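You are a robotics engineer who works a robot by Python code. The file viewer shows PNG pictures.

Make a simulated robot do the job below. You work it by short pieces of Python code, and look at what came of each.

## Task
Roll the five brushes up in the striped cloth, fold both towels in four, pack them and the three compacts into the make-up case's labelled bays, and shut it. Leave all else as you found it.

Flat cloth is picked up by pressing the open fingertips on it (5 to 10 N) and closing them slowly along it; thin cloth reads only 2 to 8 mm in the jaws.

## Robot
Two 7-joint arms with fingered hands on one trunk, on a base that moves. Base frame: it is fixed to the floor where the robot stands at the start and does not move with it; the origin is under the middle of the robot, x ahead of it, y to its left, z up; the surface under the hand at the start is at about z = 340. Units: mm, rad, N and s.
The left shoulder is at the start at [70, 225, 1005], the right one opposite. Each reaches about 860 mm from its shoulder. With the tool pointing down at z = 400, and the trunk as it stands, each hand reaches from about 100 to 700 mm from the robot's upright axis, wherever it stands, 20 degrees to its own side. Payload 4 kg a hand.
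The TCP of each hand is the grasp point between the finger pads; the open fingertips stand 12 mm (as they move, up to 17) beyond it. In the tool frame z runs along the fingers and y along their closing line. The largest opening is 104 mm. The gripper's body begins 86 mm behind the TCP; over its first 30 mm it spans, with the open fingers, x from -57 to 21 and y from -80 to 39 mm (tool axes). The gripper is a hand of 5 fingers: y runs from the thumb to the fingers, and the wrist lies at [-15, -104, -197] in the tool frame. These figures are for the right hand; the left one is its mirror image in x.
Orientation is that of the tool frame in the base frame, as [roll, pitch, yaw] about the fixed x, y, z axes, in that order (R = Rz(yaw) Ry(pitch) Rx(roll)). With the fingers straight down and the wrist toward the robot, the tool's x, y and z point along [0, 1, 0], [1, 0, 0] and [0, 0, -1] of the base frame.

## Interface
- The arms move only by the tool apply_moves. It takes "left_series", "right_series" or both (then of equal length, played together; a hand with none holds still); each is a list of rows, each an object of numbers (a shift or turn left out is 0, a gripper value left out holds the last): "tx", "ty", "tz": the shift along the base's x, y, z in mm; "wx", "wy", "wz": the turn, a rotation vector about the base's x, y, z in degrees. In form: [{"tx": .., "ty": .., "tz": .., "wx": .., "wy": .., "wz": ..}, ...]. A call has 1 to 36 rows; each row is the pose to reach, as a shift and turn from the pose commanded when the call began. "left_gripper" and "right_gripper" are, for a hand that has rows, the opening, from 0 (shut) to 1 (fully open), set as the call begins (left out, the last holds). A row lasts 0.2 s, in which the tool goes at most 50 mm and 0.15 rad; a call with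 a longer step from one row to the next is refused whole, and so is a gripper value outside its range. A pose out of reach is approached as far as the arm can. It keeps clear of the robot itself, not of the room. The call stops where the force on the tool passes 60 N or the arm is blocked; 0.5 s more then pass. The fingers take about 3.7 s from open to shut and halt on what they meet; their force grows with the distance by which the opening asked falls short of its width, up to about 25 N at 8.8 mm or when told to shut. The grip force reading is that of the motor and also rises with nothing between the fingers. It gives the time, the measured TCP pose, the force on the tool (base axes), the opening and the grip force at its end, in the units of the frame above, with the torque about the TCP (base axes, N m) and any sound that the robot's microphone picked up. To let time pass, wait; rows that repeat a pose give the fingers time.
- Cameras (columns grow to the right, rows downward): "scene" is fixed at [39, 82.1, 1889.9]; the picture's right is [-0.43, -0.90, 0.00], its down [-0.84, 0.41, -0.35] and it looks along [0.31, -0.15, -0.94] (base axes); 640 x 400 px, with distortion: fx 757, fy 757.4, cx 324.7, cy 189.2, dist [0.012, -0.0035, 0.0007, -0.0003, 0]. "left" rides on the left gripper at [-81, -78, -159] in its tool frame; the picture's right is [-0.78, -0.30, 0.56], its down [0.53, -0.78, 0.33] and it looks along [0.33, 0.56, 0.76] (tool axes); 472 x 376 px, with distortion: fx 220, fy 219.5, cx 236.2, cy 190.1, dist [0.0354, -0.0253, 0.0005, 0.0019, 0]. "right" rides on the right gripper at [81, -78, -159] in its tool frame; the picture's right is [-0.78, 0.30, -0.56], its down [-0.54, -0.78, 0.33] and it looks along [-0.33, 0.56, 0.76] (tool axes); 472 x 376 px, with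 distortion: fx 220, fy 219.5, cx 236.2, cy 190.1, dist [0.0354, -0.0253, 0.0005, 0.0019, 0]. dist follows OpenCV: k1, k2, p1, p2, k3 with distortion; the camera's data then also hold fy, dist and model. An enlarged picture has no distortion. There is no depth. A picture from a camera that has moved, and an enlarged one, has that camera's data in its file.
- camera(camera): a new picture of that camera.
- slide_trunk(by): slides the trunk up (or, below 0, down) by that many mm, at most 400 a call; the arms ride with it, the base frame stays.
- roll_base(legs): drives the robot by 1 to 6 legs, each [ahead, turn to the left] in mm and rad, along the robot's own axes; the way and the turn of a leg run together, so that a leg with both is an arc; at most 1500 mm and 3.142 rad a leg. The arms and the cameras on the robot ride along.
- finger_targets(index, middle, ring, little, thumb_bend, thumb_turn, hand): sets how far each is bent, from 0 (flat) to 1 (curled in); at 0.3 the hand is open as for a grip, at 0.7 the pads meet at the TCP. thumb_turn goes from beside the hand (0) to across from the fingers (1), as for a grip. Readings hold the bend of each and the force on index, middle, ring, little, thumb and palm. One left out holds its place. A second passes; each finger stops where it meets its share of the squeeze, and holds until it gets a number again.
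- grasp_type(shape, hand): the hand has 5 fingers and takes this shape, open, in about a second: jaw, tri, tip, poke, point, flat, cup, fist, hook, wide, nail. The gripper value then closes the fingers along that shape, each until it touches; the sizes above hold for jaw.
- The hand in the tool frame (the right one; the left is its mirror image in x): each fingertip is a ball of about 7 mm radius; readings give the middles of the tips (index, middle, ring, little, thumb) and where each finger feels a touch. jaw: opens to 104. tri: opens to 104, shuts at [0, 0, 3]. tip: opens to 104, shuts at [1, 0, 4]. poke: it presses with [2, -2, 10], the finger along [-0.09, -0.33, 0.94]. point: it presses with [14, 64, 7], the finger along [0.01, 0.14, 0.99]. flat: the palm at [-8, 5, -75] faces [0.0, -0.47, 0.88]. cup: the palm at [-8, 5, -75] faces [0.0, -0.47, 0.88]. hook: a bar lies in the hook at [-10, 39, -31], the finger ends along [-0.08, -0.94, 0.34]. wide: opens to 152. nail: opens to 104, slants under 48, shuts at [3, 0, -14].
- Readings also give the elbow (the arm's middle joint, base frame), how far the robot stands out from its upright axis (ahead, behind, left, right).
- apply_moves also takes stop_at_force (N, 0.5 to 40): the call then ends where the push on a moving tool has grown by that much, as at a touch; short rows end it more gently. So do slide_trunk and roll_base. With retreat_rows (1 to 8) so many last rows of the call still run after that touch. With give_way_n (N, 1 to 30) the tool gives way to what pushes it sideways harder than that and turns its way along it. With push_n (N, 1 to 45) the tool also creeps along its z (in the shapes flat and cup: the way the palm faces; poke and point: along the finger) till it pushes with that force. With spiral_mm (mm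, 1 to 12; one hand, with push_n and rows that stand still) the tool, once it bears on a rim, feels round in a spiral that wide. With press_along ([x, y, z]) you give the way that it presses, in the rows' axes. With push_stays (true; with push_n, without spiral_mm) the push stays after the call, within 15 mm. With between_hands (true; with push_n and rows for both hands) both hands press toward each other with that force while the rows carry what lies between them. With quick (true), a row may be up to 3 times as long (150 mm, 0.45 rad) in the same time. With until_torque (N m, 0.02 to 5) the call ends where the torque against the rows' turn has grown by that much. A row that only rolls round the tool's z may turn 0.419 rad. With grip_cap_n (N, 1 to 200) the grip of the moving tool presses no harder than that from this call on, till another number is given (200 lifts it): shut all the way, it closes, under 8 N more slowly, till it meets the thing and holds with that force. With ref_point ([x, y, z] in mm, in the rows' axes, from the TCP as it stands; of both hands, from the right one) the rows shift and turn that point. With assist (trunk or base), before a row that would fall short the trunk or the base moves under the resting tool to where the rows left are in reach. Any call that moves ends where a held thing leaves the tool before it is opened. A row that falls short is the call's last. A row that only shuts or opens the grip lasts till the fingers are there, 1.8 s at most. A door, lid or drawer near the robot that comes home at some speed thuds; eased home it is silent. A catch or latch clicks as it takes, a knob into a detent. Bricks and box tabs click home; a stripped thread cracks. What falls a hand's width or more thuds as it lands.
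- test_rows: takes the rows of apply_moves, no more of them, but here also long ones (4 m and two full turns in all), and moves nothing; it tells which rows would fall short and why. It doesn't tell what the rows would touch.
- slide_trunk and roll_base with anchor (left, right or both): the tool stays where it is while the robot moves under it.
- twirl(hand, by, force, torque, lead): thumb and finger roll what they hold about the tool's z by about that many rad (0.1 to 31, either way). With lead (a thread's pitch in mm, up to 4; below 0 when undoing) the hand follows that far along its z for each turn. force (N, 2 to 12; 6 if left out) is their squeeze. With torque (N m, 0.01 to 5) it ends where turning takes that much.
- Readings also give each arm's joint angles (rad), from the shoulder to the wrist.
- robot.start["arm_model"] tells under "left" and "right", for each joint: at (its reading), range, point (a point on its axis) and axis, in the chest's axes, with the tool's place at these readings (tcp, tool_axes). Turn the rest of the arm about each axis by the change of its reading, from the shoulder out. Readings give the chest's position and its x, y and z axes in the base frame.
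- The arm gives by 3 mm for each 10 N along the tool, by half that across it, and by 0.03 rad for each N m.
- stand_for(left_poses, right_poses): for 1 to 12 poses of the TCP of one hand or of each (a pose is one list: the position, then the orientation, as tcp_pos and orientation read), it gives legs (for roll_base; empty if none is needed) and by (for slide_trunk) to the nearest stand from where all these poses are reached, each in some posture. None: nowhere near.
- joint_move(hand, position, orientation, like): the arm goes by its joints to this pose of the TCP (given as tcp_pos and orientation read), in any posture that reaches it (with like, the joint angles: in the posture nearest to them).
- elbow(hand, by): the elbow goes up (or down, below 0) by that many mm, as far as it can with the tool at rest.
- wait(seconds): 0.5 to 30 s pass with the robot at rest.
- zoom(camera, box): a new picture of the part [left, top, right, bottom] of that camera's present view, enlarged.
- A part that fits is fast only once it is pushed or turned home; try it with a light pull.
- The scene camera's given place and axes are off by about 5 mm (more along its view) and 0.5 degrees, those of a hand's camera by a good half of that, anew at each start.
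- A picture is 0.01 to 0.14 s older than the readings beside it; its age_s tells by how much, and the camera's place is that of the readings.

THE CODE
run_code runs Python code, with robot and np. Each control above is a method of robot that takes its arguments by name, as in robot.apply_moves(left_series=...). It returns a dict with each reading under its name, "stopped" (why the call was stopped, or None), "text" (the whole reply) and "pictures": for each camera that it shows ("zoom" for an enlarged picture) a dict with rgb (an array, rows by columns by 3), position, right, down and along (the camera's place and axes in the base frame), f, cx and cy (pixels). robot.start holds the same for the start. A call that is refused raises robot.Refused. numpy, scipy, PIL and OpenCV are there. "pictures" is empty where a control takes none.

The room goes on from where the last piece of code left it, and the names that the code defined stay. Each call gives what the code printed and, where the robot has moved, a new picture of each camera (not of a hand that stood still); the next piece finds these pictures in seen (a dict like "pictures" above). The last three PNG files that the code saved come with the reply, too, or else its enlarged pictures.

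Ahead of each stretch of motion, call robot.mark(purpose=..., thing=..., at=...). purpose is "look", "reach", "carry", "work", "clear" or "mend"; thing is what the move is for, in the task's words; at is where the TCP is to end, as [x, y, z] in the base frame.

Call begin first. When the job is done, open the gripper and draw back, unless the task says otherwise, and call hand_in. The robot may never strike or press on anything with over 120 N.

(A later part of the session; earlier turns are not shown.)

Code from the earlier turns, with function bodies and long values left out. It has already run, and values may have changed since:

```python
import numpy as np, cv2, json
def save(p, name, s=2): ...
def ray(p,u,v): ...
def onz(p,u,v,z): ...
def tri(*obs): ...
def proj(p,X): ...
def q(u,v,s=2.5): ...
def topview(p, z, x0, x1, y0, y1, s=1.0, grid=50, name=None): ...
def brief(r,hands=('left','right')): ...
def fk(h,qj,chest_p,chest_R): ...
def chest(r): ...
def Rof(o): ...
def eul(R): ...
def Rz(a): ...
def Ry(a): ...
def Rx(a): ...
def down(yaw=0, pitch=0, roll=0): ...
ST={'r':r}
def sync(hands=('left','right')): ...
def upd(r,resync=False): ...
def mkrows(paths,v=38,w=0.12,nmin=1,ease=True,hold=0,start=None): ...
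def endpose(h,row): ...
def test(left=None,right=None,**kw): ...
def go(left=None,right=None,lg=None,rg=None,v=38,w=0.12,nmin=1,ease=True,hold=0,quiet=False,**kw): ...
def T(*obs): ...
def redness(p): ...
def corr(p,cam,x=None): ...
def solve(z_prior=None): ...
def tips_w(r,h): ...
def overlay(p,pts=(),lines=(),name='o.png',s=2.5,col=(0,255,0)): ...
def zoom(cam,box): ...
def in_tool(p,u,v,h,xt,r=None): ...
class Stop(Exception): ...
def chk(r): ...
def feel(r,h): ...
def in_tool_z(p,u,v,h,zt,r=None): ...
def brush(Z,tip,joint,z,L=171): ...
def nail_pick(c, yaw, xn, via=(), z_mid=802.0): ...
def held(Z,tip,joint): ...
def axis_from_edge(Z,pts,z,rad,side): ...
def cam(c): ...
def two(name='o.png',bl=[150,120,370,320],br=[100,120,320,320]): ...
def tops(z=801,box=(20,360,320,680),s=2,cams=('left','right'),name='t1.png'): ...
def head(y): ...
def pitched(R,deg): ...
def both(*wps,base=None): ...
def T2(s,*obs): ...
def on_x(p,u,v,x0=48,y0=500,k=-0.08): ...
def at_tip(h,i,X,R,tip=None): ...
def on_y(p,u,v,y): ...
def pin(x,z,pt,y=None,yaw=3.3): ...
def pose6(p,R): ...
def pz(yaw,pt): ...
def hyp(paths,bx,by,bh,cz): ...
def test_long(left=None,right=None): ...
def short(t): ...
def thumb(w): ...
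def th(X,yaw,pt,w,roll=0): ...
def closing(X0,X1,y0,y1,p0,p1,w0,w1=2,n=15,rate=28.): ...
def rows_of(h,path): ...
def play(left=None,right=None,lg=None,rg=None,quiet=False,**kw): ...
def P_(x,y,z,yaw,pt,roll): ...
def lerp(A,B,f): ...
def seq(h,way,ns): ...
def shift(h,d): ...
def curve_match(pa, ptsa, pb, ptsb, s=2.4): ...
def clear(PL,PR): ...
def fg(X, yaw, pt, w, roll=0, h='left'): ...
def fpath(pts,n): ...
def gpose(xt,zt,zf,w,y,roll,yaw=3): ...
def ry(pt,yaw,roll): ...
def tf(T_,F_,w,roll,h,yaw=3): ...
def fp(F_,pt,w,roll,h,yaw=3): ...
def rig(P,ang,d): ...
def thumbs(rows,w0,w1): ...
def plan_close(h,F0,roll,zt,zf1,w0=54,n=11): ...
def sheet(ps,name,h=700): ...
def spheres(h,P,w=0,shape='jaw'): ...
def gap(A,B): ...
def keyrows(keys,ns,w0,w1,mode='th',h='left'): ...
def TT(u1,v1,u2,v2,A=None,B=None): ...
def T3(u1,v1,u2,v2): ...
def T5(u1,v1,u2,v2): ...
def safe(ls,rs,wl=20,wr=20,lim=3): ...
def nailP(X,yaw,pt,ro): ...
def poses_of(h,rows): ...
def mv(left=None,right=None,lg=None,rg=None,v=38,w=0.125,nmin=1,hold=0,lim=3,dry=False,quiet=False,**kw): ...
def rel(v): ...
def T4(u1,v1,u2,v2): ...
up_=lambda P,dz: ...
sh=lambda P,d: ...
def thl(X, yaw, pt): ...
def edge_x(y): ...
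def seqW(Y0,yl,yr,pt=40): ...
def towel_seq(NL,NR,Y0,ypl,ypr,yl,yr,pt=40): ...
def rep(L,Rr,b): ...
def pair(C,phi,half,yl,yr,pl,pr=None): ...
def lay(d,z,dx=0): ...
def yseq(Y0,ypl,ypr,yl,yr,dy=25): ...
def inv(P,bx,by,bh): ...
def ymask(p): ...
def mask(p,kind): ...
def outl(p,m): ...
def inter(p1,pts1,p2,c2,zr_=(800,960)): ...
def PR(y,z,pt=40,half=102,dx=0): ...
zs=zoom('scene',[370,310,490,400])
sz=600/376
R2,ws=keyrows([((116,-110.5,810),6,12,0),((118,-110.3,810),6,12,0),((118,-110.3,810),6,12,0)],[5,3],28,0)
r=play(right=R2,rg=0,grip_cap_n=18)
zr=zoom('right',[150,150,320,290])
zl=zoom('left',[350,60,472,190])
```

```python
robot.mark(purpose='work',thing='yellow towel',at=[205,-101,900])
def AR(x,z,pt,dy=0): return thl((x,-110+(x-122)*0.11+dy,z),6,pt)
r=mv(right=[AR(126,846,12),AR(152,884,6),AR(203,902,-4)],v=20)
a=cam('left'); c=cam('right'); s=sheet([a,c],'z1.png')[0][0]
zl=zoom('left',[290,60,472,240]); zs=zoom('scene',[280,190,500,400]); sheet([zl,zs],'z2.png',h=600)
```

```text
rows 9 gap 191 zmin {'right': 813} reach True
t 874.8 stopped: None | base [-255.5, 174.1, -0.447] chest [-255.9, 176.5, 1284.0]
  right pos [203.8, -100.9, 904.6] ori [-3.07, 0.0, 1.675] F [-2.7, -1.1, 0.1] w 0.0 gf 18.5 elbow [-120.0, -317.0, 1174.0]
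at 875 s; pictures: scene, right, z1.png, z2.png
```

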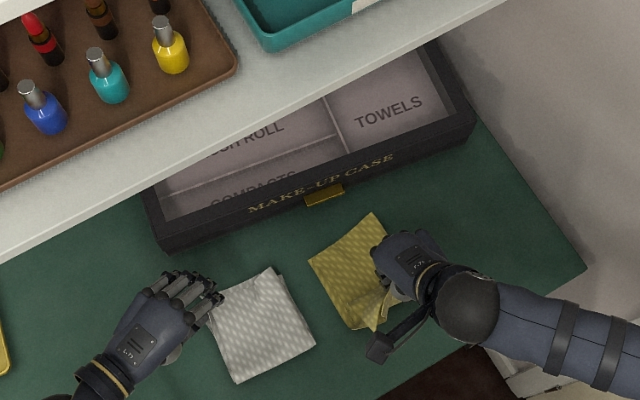

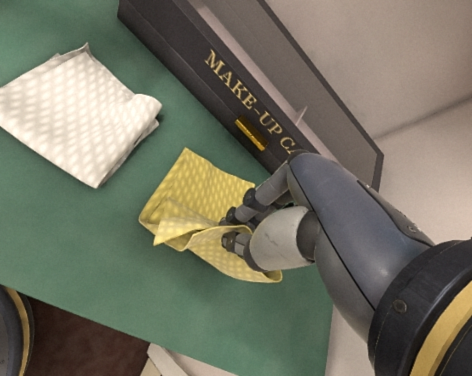

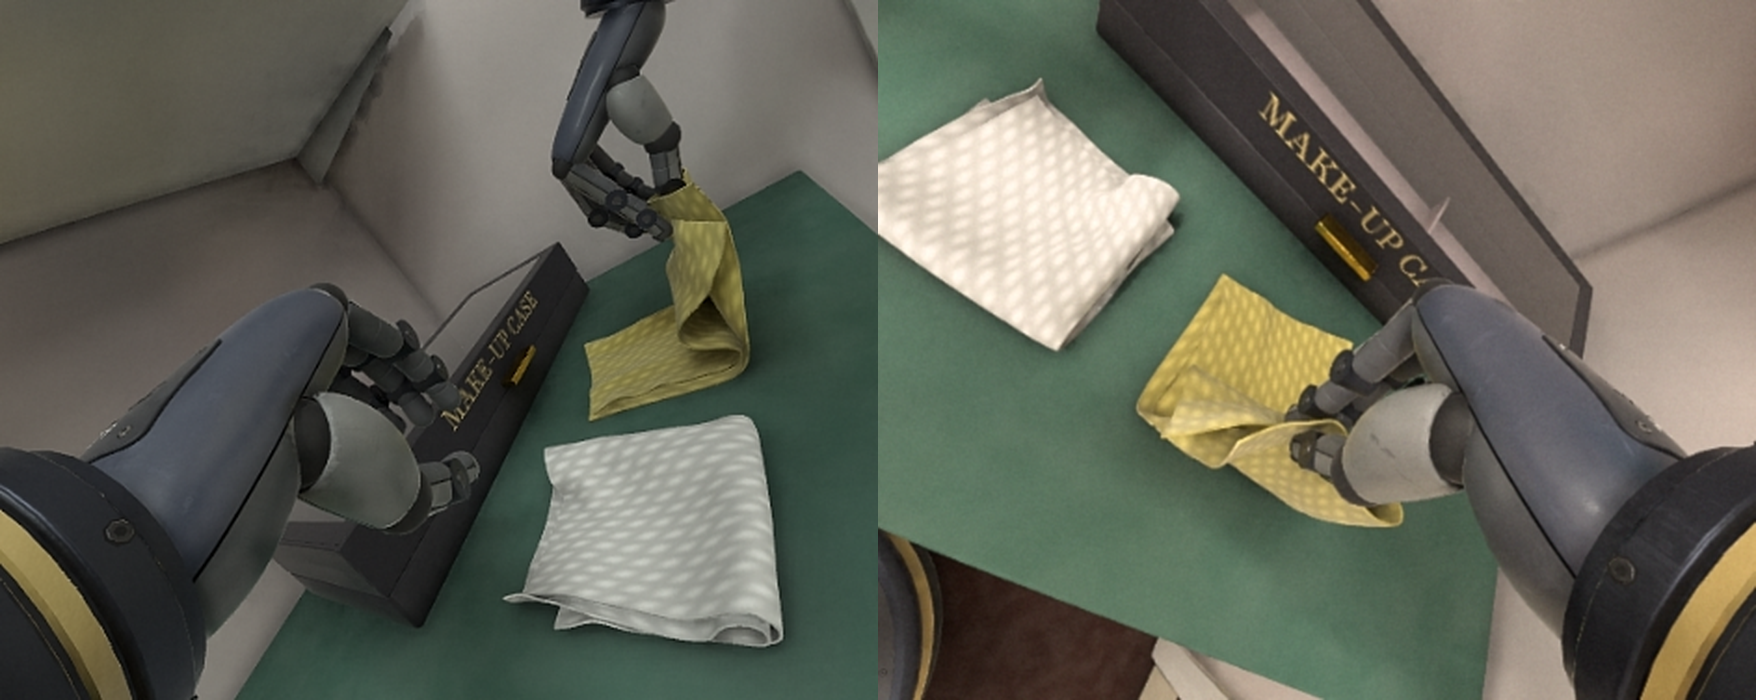

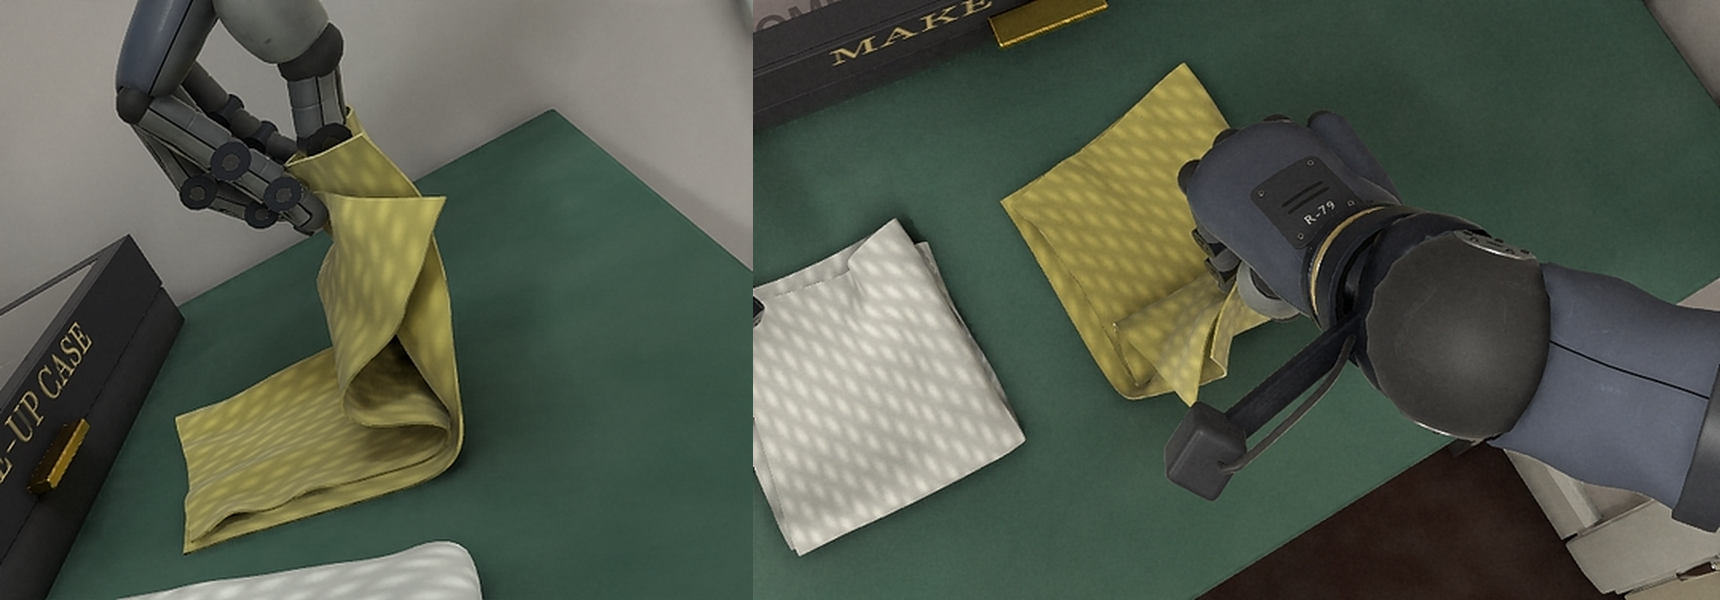

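```python
robot.mark(purpose='work',thing='yellow towel',at=[292,-90,826])
r=mv(right=[AR(250,888,-12),AR(284,856,-19),AR(294,828,-23,1)],v=20)
a=cam('left'); c=cam('right'); s=sheet([a,c],'z1.png')[0][0]
zl=zoom('left',[270,90,440,250]); zs=zoom('scene',[280,190,500,400]); sheet([zl,zs],'z2.png',h=600)
```

```text
rows 8 gap 102 zmin {'right': 817} reach True
t 877.1 stopped: None | base [-255.5, 174.1, -0.447] chest [-255.9, 176.7, 1285.4]
  right pos [296.1, -89.9, 830.1] ori [-2.74, 0.001, 1.678] F [-1.3, -0.7, 1.1] w 0.0 gf 18.2 elbow [-9.0, -168.0, 1155.0]
at 877 s; pictures: scene, right, z1.png, z2.png
```

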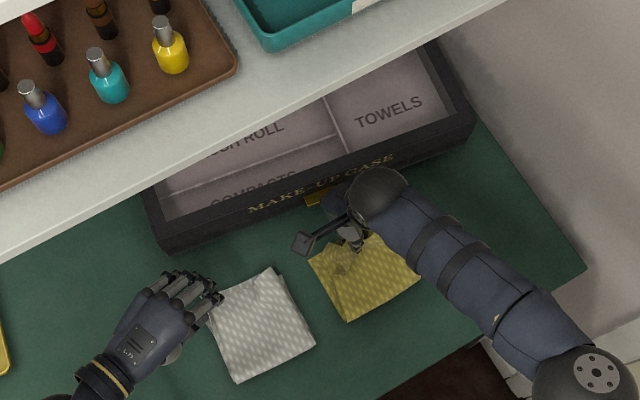

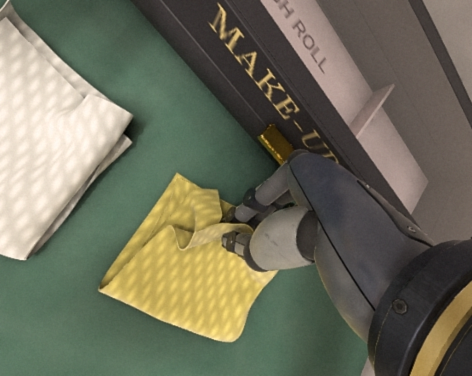

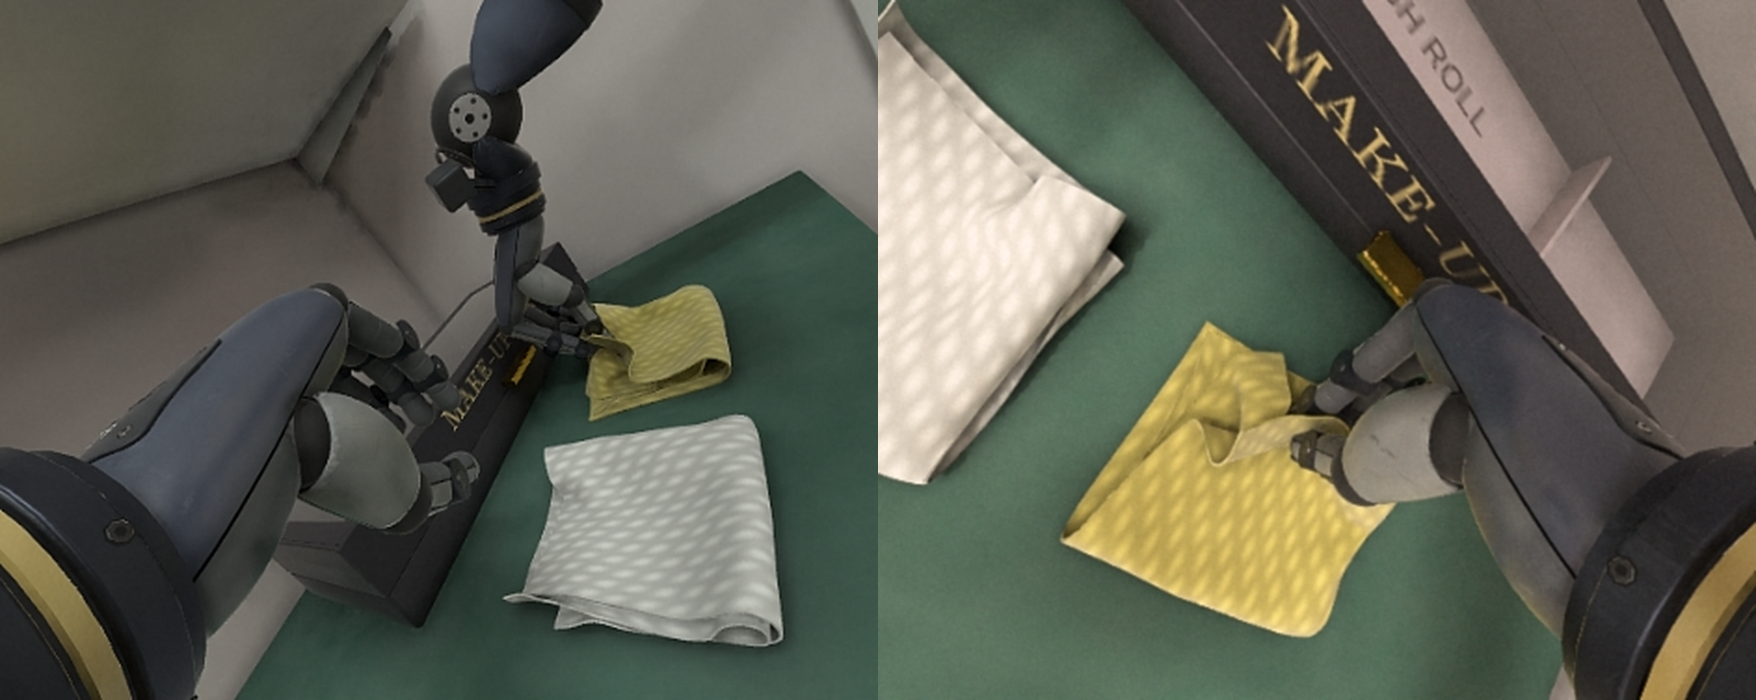

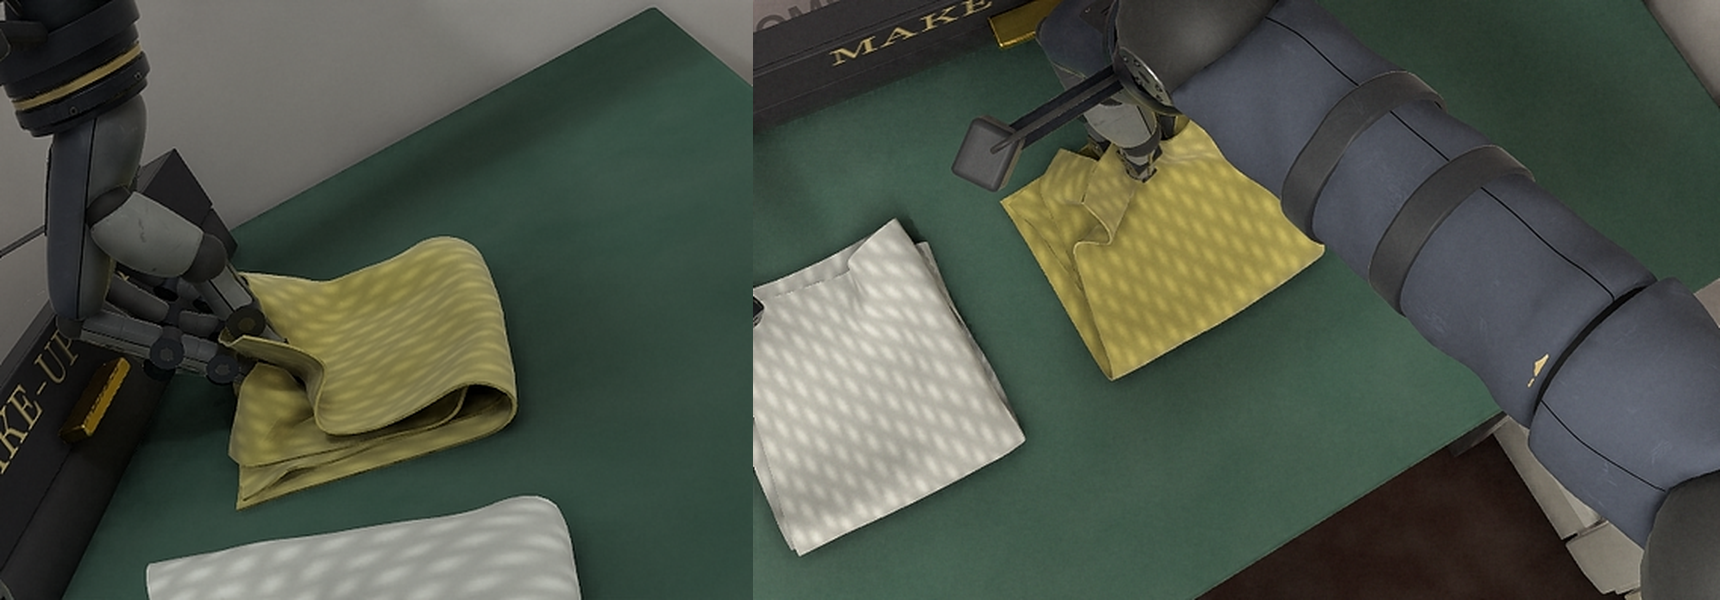

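```python
r=mv(right=[thl((297,-82,824),6,-20)],v=10,nmin=2,quiet=True)
T=tips_w(r,'right'); print(T.round(1))
robot.mark(purpose='clear',thing='yellow towel',at=[315,-82,870])
T0=T[4]
R2,ws=keyrows([(T0,6,-20,0),(T0+[-2,0,1],6,-16,0),(T0+[14,2,-1],6,-6,0),(T0+[14,2,14],6,0,0),(T0+[-4,0,48],6,6,0)],[2,3,1,2],0,12)
for P,w in zip(R2,ws):
    S=spheres('right',P,w); lo=S[S[:,2]-S[:,3]<848]; mid=S[S[:,2]-S[:,3]<884]
    print(P[0].round(0), round((lo[:,0]+lo[:,3]).max()) if len(lo) else None, round((mid[:,0]+mid[:,3]).max()))
print(test_long(right=R2))
r=play(right=R2,rg=12/104)
a=cam('left'); c=cam('right'); s=sheet([a,c],'z1.png')[0][0]
zl=zoom('left',[270,90,440,250]); zs=zoom('scene',[280,190,500,400]); sheet([zl,zs],'z2.png',h=600)
```

```text
rows 2 gap 94 zmin {'right': 813} reach True
[[ 299.1  -75.1  821.8]
 [ 301.2  -92.9  821.6]
 [ 301.7 -109.   826.5]
 [ 309.7 -123.4  837.5]
 [ 291.6  -83.7  825.8]]
[302. -83. 826.] 356 367
[303. -82. 826.] 359 366
[309. -82. 826.] 363 366
[314. -81. 826.] 367 368
[320. -80. 826.] 371 371
[319. -80. 843.] 350 367
[310. -81. 861.] None 349
[301. -82. 878.] None 331
every row is in reach
t 880.1 stopped: None | base [-255.4, 174.0, -0.447] chest [-255.5, 176.7, 1284.3]
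  right pos [302.4, -82.4, 877.7] ori [3.037, 0.0, 1.672] F [1.4, -0.8, 0.6] w 13.4 gf 0.1 elbow [-75.0, -267.0, 1148.0]
at 880 s; pictures: scene, right, z1.png, z2.png
```

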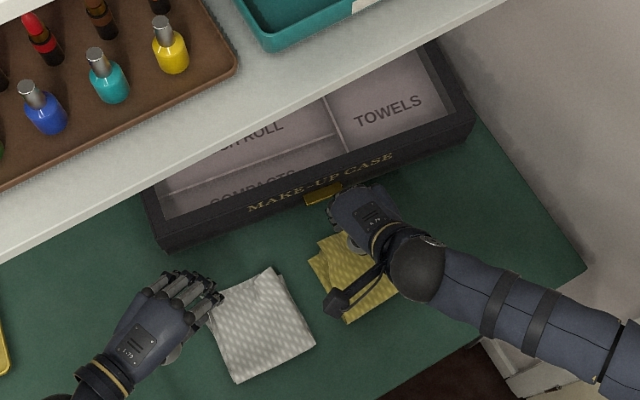

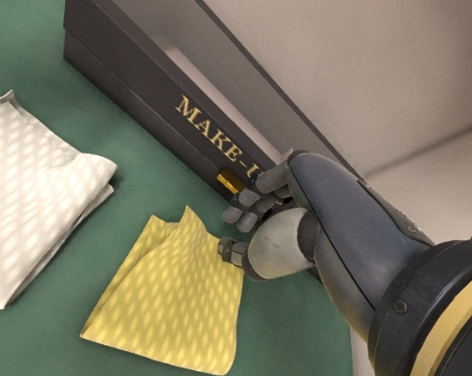

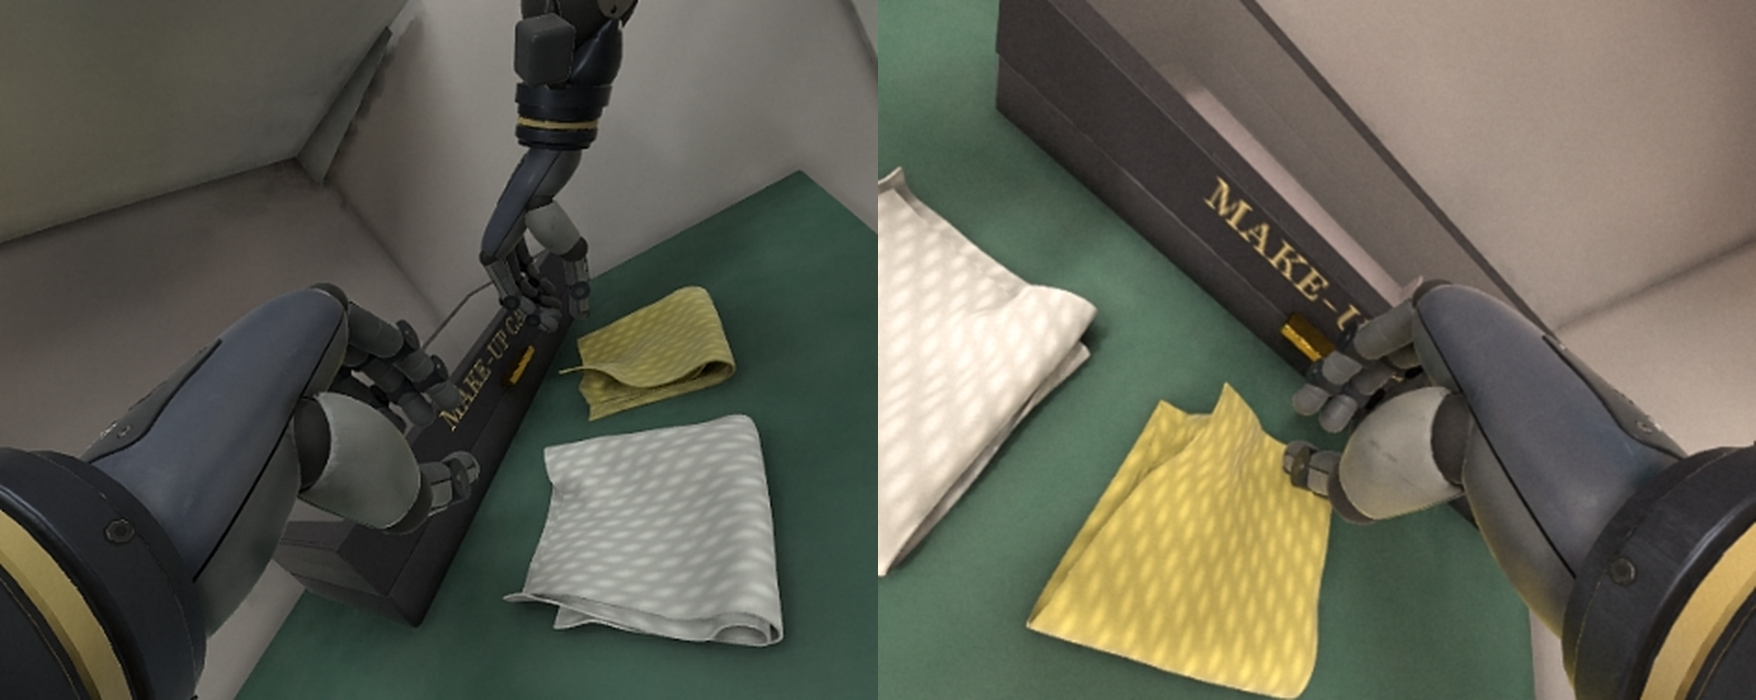

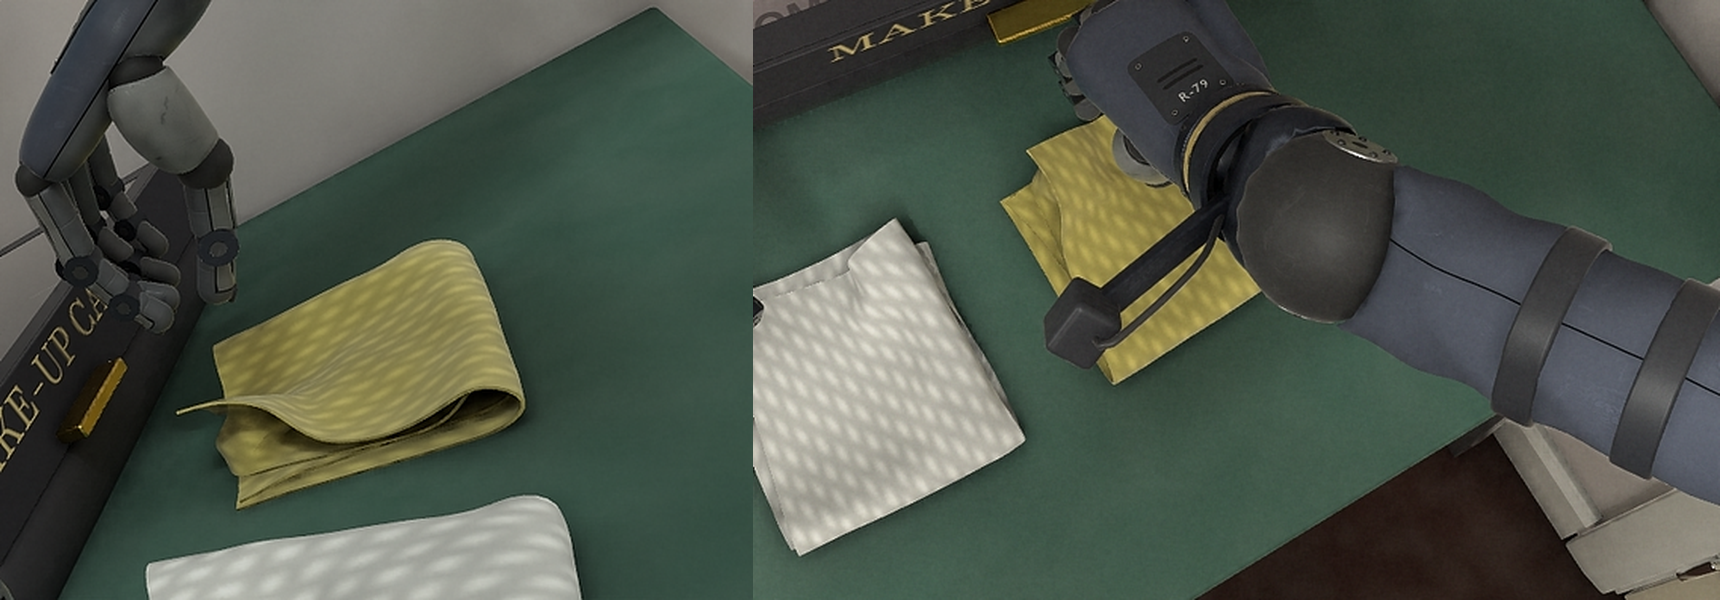

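```python
zl=zoom('left',[130,110,330,345]); zr=zoom('right',[40,0,260,225]); zs=zoom('scene',[120,20,500,270])
print(sheet([zl,zr],'z1.png',h=700)); save(zs,'z2.png',2)
zl2=zoom('left',[135,260,255,345]); save(zl2,'z3.png',2)
```

```text
([1.8617021276595744, 1.8617021276595744], [878, 878])
at 880 s; pictures: z1.png, z2.png, z3.png
```

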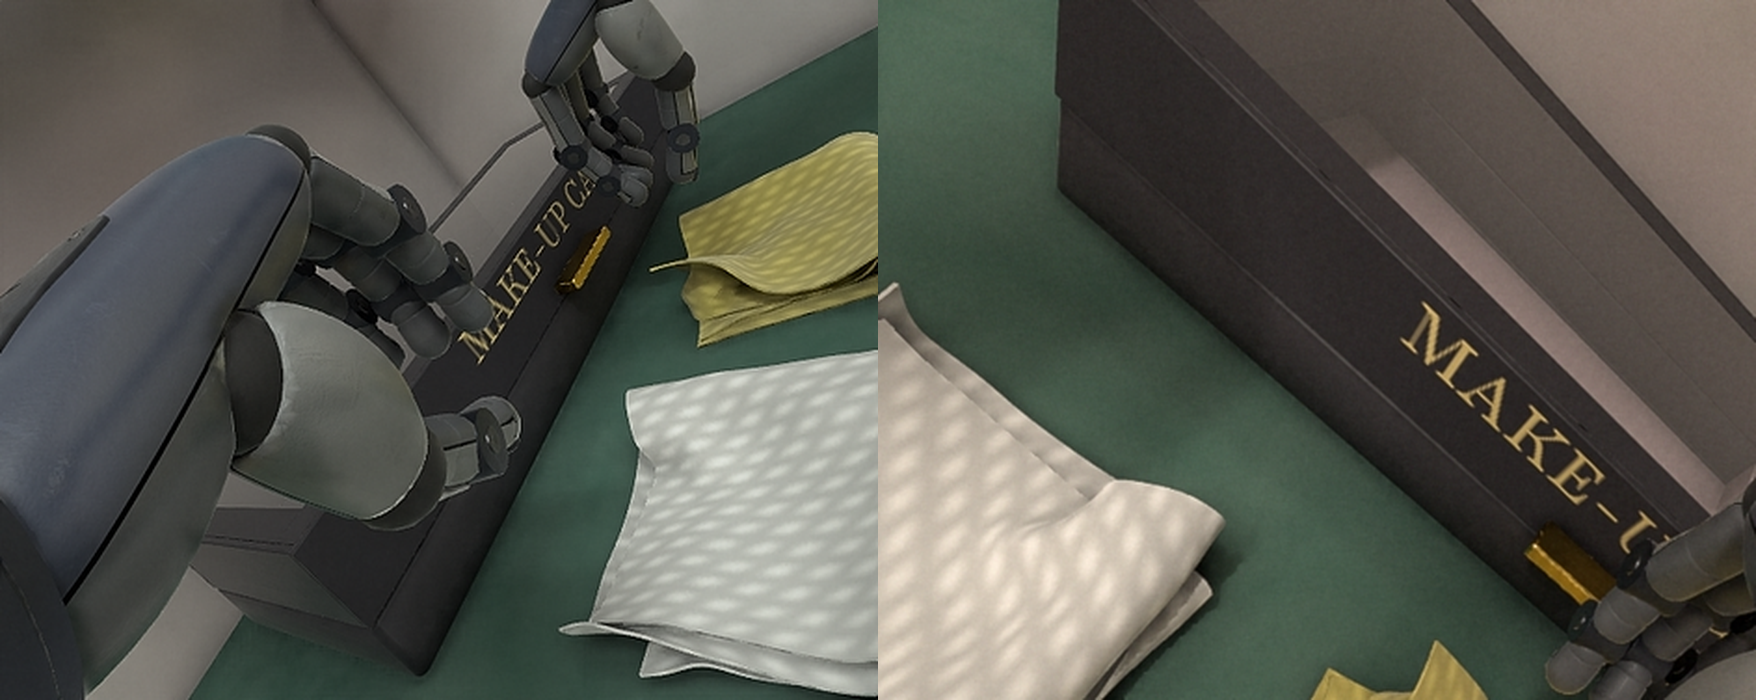

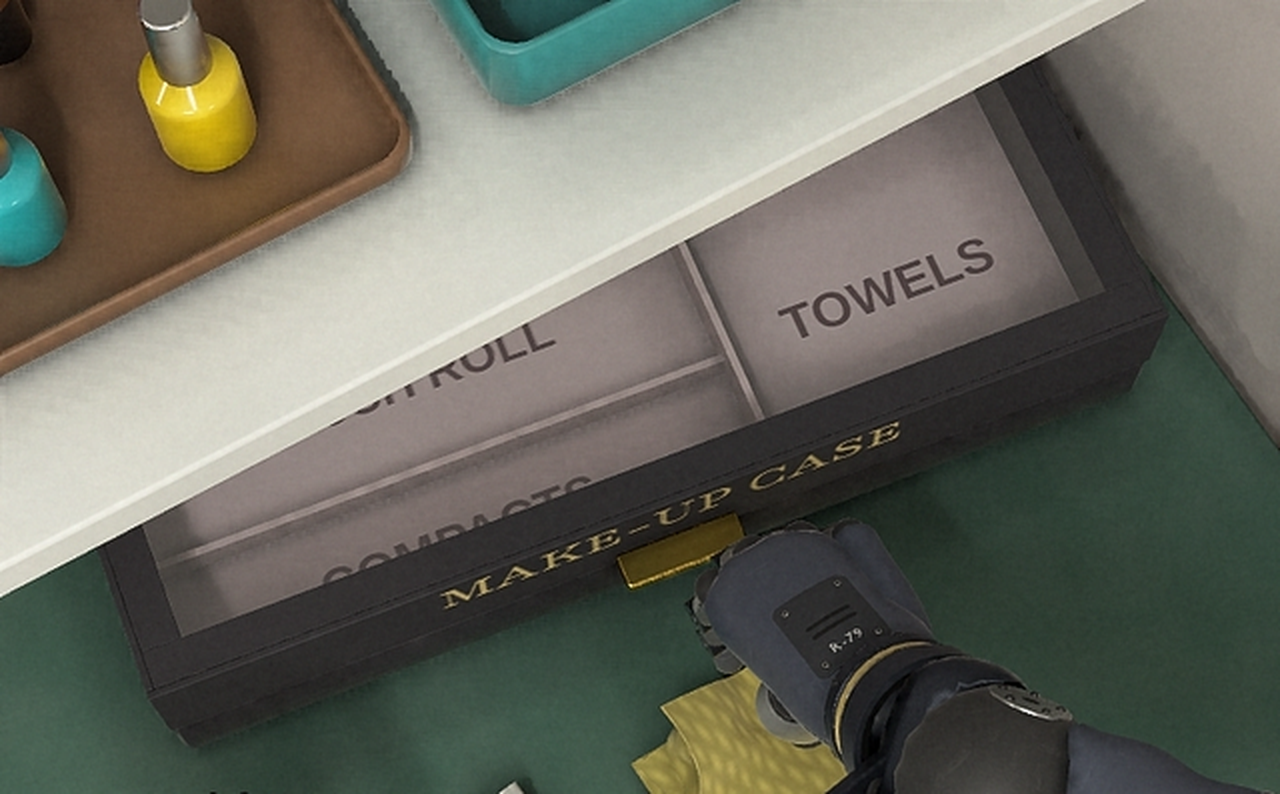

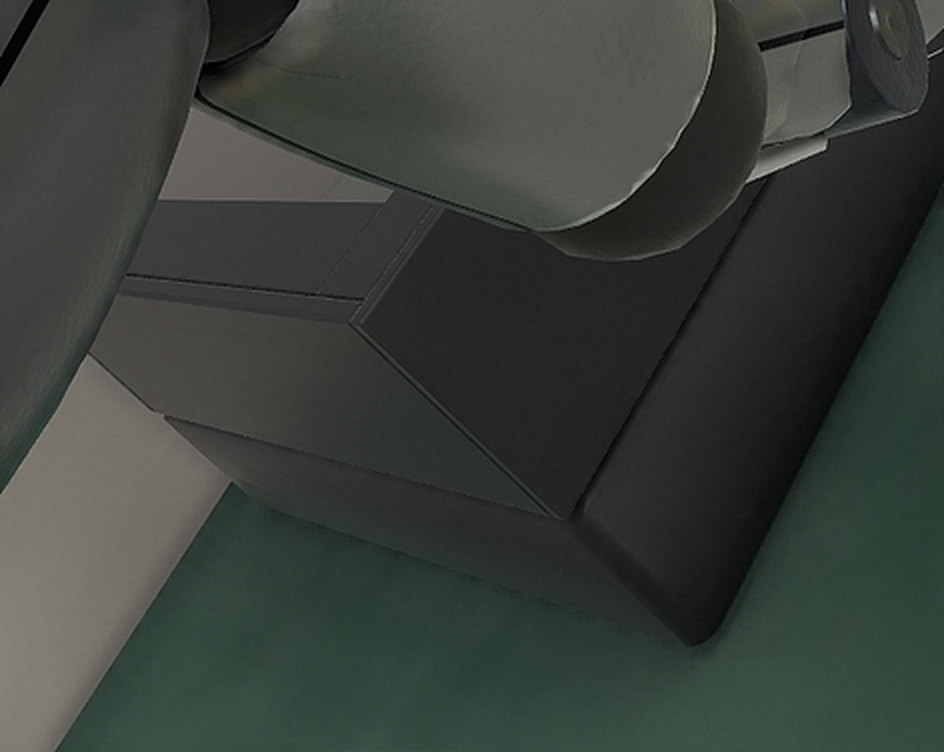

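```python
S=1.8617
print('lid FL bottom',tri((zl2,*q(565,518,2)),(zr,*q(1056-878,96,S)),(zs,*q(172,728,2))))
print('lid FL bottom (hands)',tri((zl2,*q(565,518,2)),(zr,*q(1056-878,96,S))))
print('lid FL top',tri((zl2,*q(355,322,2)),(zs,*q(148,692,2))))
print('base FL bottom',onz(zl2,*q(700,645,2),799.5),onz(zr,*q(1060-878,190,S),799.5),onz(zs,*q(192,745,2),799.5))
print('lid BL bottom',[onz(zl2,*q(155,410,2),z).round(1) for z in (831,833,835)])
print('base BL bottom',onz(zl2,*q(255,503,2),799.5))
print('table back edge',onz(zl2,*q(55,750,2),799.5),onz(zl2,*q(232,483,2),799.5))
print('tab FL top',tri((zl,*q(570,285,S)),(zr,*q(1525-878,550,S)),(zs,*q(627,583,2))))
print('tab FL bottom',tri((zl,*q(577,293,S)),(zr,*q(1527-878,560,S))))
print('tab BL top',tri((zr,*q(1551-878,522,S)),(zs,*q(617,557,2))))
print('tab FR top',[onz(zl,*q(606,227,S),z).round(1) for z in (840,843,846)])
print('lid FR top',onz(zs,*q(1168,315,2),881), 'base FR bottom',onz(zs,*q(1133,390,2),799.5))
for nm,uv in (('div T front',(760,415)),('div T back',(684,245)),('div long R',(720,360)),('div long L',(170,562))): print(nm,onz(zs,*q(*uv,2),832).round(1))
# wall corner line (vertical) seen by both hand cameras
print(onz(a,*q(330,188,S),1000),onz(a,*q(435,315,S),880))
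```

```text
lid FL bottom (array([404. , 160.2, 834.9]), [0.5, 0.7, 0.7])
lid FL bottom (hands) (array([405.1, 160.1, 834.4]), [0.2, 0.2])
lid FL top (array([405.6, 160.3, 884.8]), [0.1, 0.1])
base FL bottom [405.4 160.  799.5] [404.8 157.  799.5] [403.9 157.6 799.5]
lid BL bottom [array([604.1, 147.1, 831. ]), array([598.6, 148.3, 833. ]), array([593. , 149.4, 835. ])]
base BL bottom [592.9 150.  799.5]
table back edge [608.8 209.3 799.5] [612.1 146.2 799.5]
tab FL top (array([374.9, -53.2, 843.1]), [2.2, 2.8, 1.1])
tab FL bottom (array([377.1, -56.4, 835.1]), [1.6, 1.6])
tab BL top (array([387.9, -54.7, 846.7]), [0.1, 0.1])
tab FR top [array([ 377.3, -123.9,  840. ]), array([ 372.7, -117.1,  843. ]), array([ 368.2, -110.4,  846. ])]
lid FR top [ 375.3 -330.4  881. ] base FR bottom [ 374.3 -328.   799.5]
div T front [ 428.9 -148.5  832. ]
div T back [ 526.1 -154.5  832. ]
div long R [ 463.  -143.7  832. ]
div long L [479.5 132.5 832. ]
[ 122.7  251.2 1000. ] [ 671.3 -356.4  880. ]
at 880 s; pictures: none, as the robot has not moved
```

```python
zl3=zoom('left',[0,10,260,190]); save(zl3,'z1.png',2.5)
zr3=zoom('right',[280,0,472,230]); save(zr3,'z2.png',2.5)
```

```text
at 880 s; pictures: z1.png, z2.png
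```

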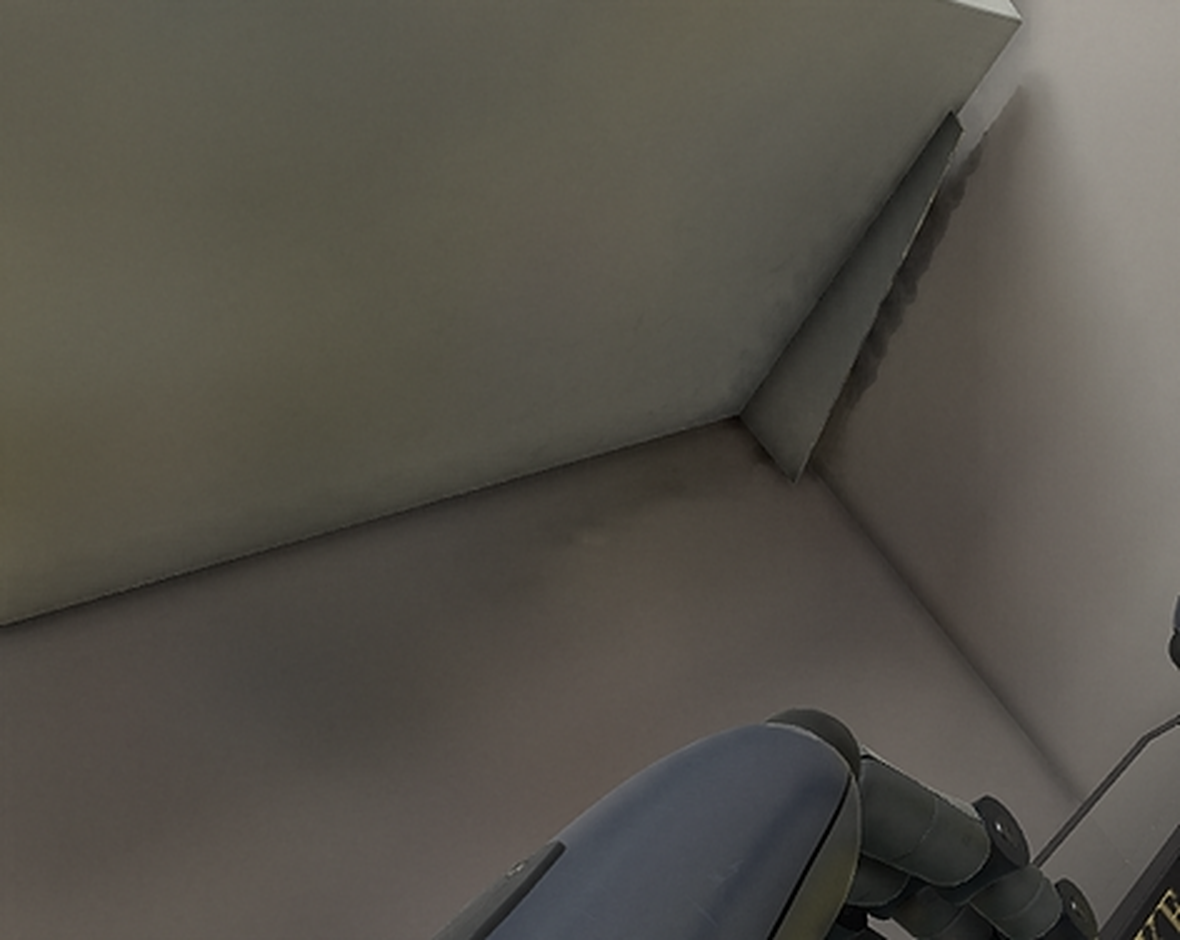

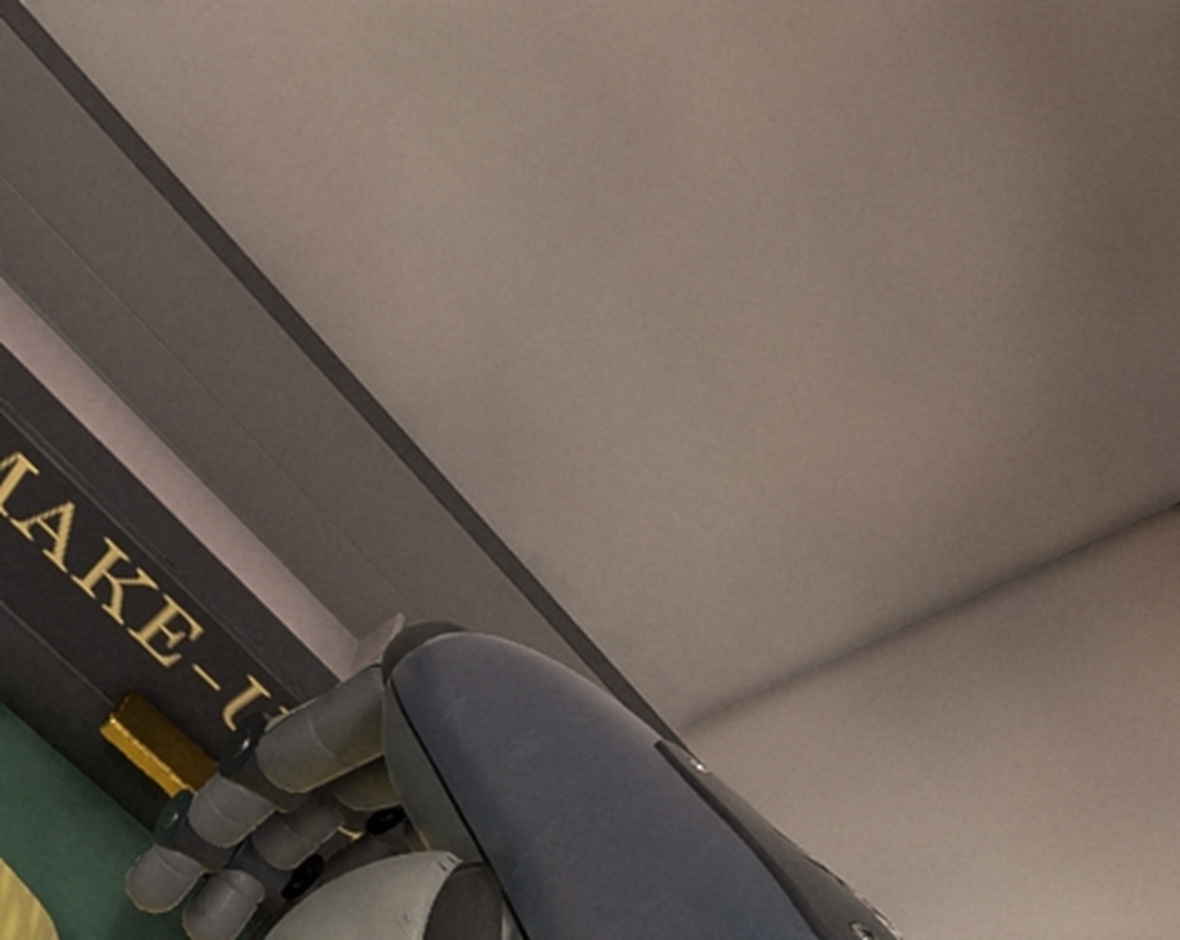

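```python
print('shelf/wall',onz(zl3,*q(0,626,2.5),1249),onz(zl3,*q(738,414,2.5),1249),'front corner',onz(zl3,*q(1020,22,2.5),1249))
def hline(p,uvs,s):
    o=np.array(p['position'])[:2]; ds=[ray(p,*q(u,v,s))[1][:2] for u,v in uvs]; ds=[d/np.linalg.norm(d) for d in ds]; print([round(np.degrees(np.arctan2(d[1],d[0])),2) for d in ds]); return o,np.mean(ds,0)
o1,d1=hline(zl3,[(830,490),(950,635),(1075,795)],2.5); o2,d2=hline(zr3,[(700,722),(940,612),(1170,508)],2.5)
t=np.linalg.solve(np.c_[d1,-d2],o2-o1); print('corner',o1+t[0]*d1)
```

```text
shelf/wall [ 629.5  113.  1249. ] [ 670.  -331.9 1249. ] front corner [ 360.2 -370.6 1249. ]
[np.float64(-48.09), np.float64(-48.24), np.float64(-48.08)]
[np.float64(-36.61), np.float64(-36.63), np.float64(-36.69)]
corner [ 676.6 -366.9]
at 880 s; pictures: none, as the robot has not moved
```

```python
am=robot.start['arm_model']['right']
print({k:(v if k in('tcp',) else None) for k,v in am.items()} if isinstance(am,dict) else type(am))
print(am)
print(robot.start.get('chest position'), ST['r']['chest position'], ST['r'].get('robot stands out'), [k for k in ST['r'].keys()])
print(ST['r']['text'][-1500:])
```

```text
{'at': None, 'range': None, 'point': None, 'axis': None, 'slides': None, 'tcp': [333.1, -225.0, -565.4], 'tool_axes': None}
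{'at': [-0.63792, 0.22235, -0.16319, 1.71496, 1.25786, 0.21642, -1.06797], 'range': [[-1.15192, 2.96706], [-0.40143, 2.56563], [-2.56563, 2.56563], [0.03491, 2.51327], [-2.86234, 2.86234], [-2.00713, 2.00713], [-3.00197, 3.00197]], 'point': [[69.9, -155.0, 0.1], [69.9, -225.0, 0.1], [12.4, -246.8, -77.5], [-106.3, -294.6, -270.8], [-31.6, -279.8, -337.5], [146.9, -240.1, -442.3], [197.0, -240.0, -465.0]], 'axis': [[0.0, -1.0, 0.0], [-0.8034, 0.0, 0.5955], [-0.5808, -0.2206, -0.7836], [0.2601, -0.9624, 0.0781], [0.8468, 0.1885, -0.4974], [-0.3613, -0.4823, -0.798], [0.9109, 0.0004, -0.4127]], 'slides': [False, False, False, False, False, False, False], 'tcp': [333.1, -225.0, -565.4], 'tool_axes': [[-0.0006, 1.0, -0.0003], [0.8778, 0.0007, 0.4791], [0.4791, 0.0, -0.8778]]}
[0.1, -0.0, 1004.5] [-255.5, 176.7, 1284.3] None ['stopped', 'text', 't', 'left_tcp_pos', 'left_orientation', 'left_contact_force', 'left_moment', 'left_width', 'left_grasp_force', 'left_shape', 'left_bend', 'left_finger forces', 'left_fingertips', 'left_joint angles', 'left_elbow', 'right_tcp_pos', 'right_orientation', 'right_contact_force', 'right_moment', 'right_width', 'right_grasp_force', 'right_shape', 'right_bend', 'right_finger forces', 'right_fingertips', 'right_joint angles', 'right_elbow', "right joints allow a turn about the tool's z of", 'trunk travel left (down, up)', 'robot x, y, heading', 'stands out', 'chest position', 'chest axes', 'pictures']
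t: 880.1
left_tcp_pos: [276.3, 129.9, 929.1]
left_orientation: [2.447, -0.001, 0.437]
left_contact_force: [-1.1, -4.1, 0.8]
left_moment: [0.58, -0.07, 0.3]
left_width: 20.9
left_grasp_force: 0.0
left_shape: jaw
left_bend: [0.62, 0.62, 0.62, 0.62, 0.62, 1.0]
left_finger forces: [0.0, 0.0, 0.0, 0.1, 0.0, 0.0]
left_fingertips: [[-6.0, 16.7, 3.9], [10.9, 16.8, 3.6], [27.8, 17.5, -0.5], [42.8, 19.1, -12.7], [0.4, -17.4, 2.6]]
left_joint angles: [0.056, 0.991, -0.602, 1.911, 2.238, -0.054, -1.422]
left_elbow: [47.0, 580.0, 1095.0]
right_tcp_pos: [302.4, -82.4, 877.7]
right_orientation: [3.037, 0.0, 1.672]
right_contact_force: [1.4, -0.8, 0.6]
right_moment: [0.19, 0.25, -0.08]
right_width: 13.4
right_grasp_force: 0.1
right_shape: jaw
right_bend: [0.65, 0.65, 0.65, 0.65, 0.64, 1.0]
right_finger forces: [0.1, 0.0, 0.0, 0.0, 0.0, 0.0]
right_fingertips: [[6.6, 12.7, 4.7], [-11.7, 12.8, 4.5], [-28.0, 14.4, 0.1], [-41.4, 16.9, -12.1], [0.2, -14.2, 3.7]]
right_joint angles: [1.129, 0.351, -1.597, 1.361, 0.653, -0.709, 0.815]
right_elbow: [-75.0, -267.0, 1148.0]
right joints allow a turn about the tool's z of: [1.92, -0.349]
trunk travel left (down, up): [-780.0, 160.0]
robot x, y, heading: [-255.4, 174.0, -0.447]
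stands out: [670.0, 270.0, 580.0, 390.0]
chest position: [-255.5, 176.7, 1284.3]
chest axes: [[0.9001, -0.4356, -0.0004], [0.4356, 0.9001, -0.0005], [0.0006, 0.0002, 1.0]]
at 880 s; pictures: none, as the robot has not moved
```

```python
CY=-3.5
ex=np.array([np.cos(np.radians(CY)),np.sin(np.radians(CY)),0]); ey=np.array([-ex[1],ex[0],0])
H=np.array([390,-84.5,834.5])+190*ex
def lidp(a_,b_,t,dy=0,H_=None):
    t=np.radians(t); H_=H if H_ is None else H_
    return H_+ey*dy+ex*(-a_*np.cos(t)+b_*np.sin(t))+np.array([0,0,a_*np.sin(t)+b_*np.cos(t)])
print(H,lidp(199,-8,0),lidp(199,-8,90))
robot.mark(purpose='reach',thing='make-up case lid',at=[375,-83,895])
Rp=[P_(318,-82,900,2,26,0),th((348,-82,850),CY,53,82)]
B=(-165,174,0,1184)
path=[th(lidp(199,-10,0),CY,55,82),th(lidp(193,-8,30),CY,55,60),th(lidp(190,-8,55),CY,55,14),th(lidp(190,-8,90),CY,30,14)]
print(test_long(right=hyp([Rp[-1]]+path,*B)))
r=mv(right=Rp,rg=82/104,nmin=10)
```

```text
[579.6 -96.1 834.5] [381.  -84.  826.5] [ 571.7  -95.6 1033.5]
every row is in reach
rows 10 gap 96 zmin {'right': 848} reach True
t 882.5 stopped: None | base [-255.5, 174.1, -0.447] chest [-255.7, 176.2, 1284.6]
  right pos [375.6, -83.4, 889.6] ori [2.216, -0.002, 1.509] F [-2.0, -0.9, 1.6] w 81.8 gf 0.1 elbow [-137.0, -152.9, 1009.0]
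at 882 s; pictures: scene, right
```

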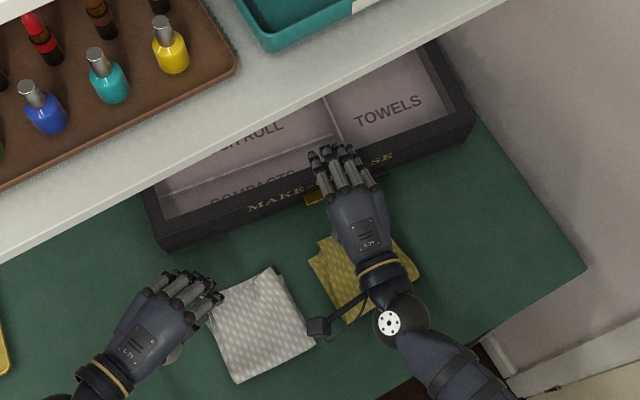

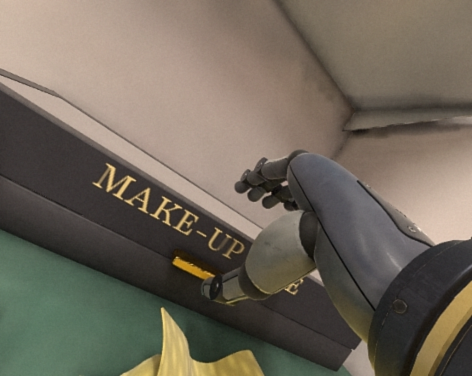

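```python
r=robot.roll_base(legs=[[20,0.35],[70,0.097]],anchor='right'); upd(r,True); brief(r)
r=robot.slide_trunk(by=-100,anchor='both'); upd(r,True); brief(r)
a=cam('left'); c=cam('right'); s=sheet([a,c],'z1.png')[0][0]
```

```text
t 888.2 stopped: None | base [-165.6, 165.9, -0.016] chest [-167.5, 167.0, 1284.9]
  left pos [333.6, 351.1, 929.8] ori [2.447, 0.0, 0.874] F [1.8, -3.3, 0.5] w 20.9 gf 0.0 elbow [-66.0, 660.0, 1094.0]
  right pos [374.9, -85.0, 890.1] ori [2.215, 0.0, 1.511] F [0.2, -0.8, 0.6] w 81.8 gf 0.1 elbow [-104.0, -238.0, 1007.0]
t 890.4 stopped: None | base [-165.6, 165.9, -0.016] chest [-167.1, 167.0, 1186.4]
  left pos [334.0, 351.1, 930.0] ori [2.445, 0.0, 0.876] F [1.9, -3.5, 0.6] w 20.9 gf 0.1 elbow [-28.0, 704.0, 1102.0]
  right pos [375.5, -85.2, 890.3] ori [2.215, 0.001, 1.51] F [-0.2, -0.8, 0.6] w 81.8 gf 0.0 elbow [-95.0, -272.0, 934.0]
at 890 s; pictures: scene, left, z1.png
```

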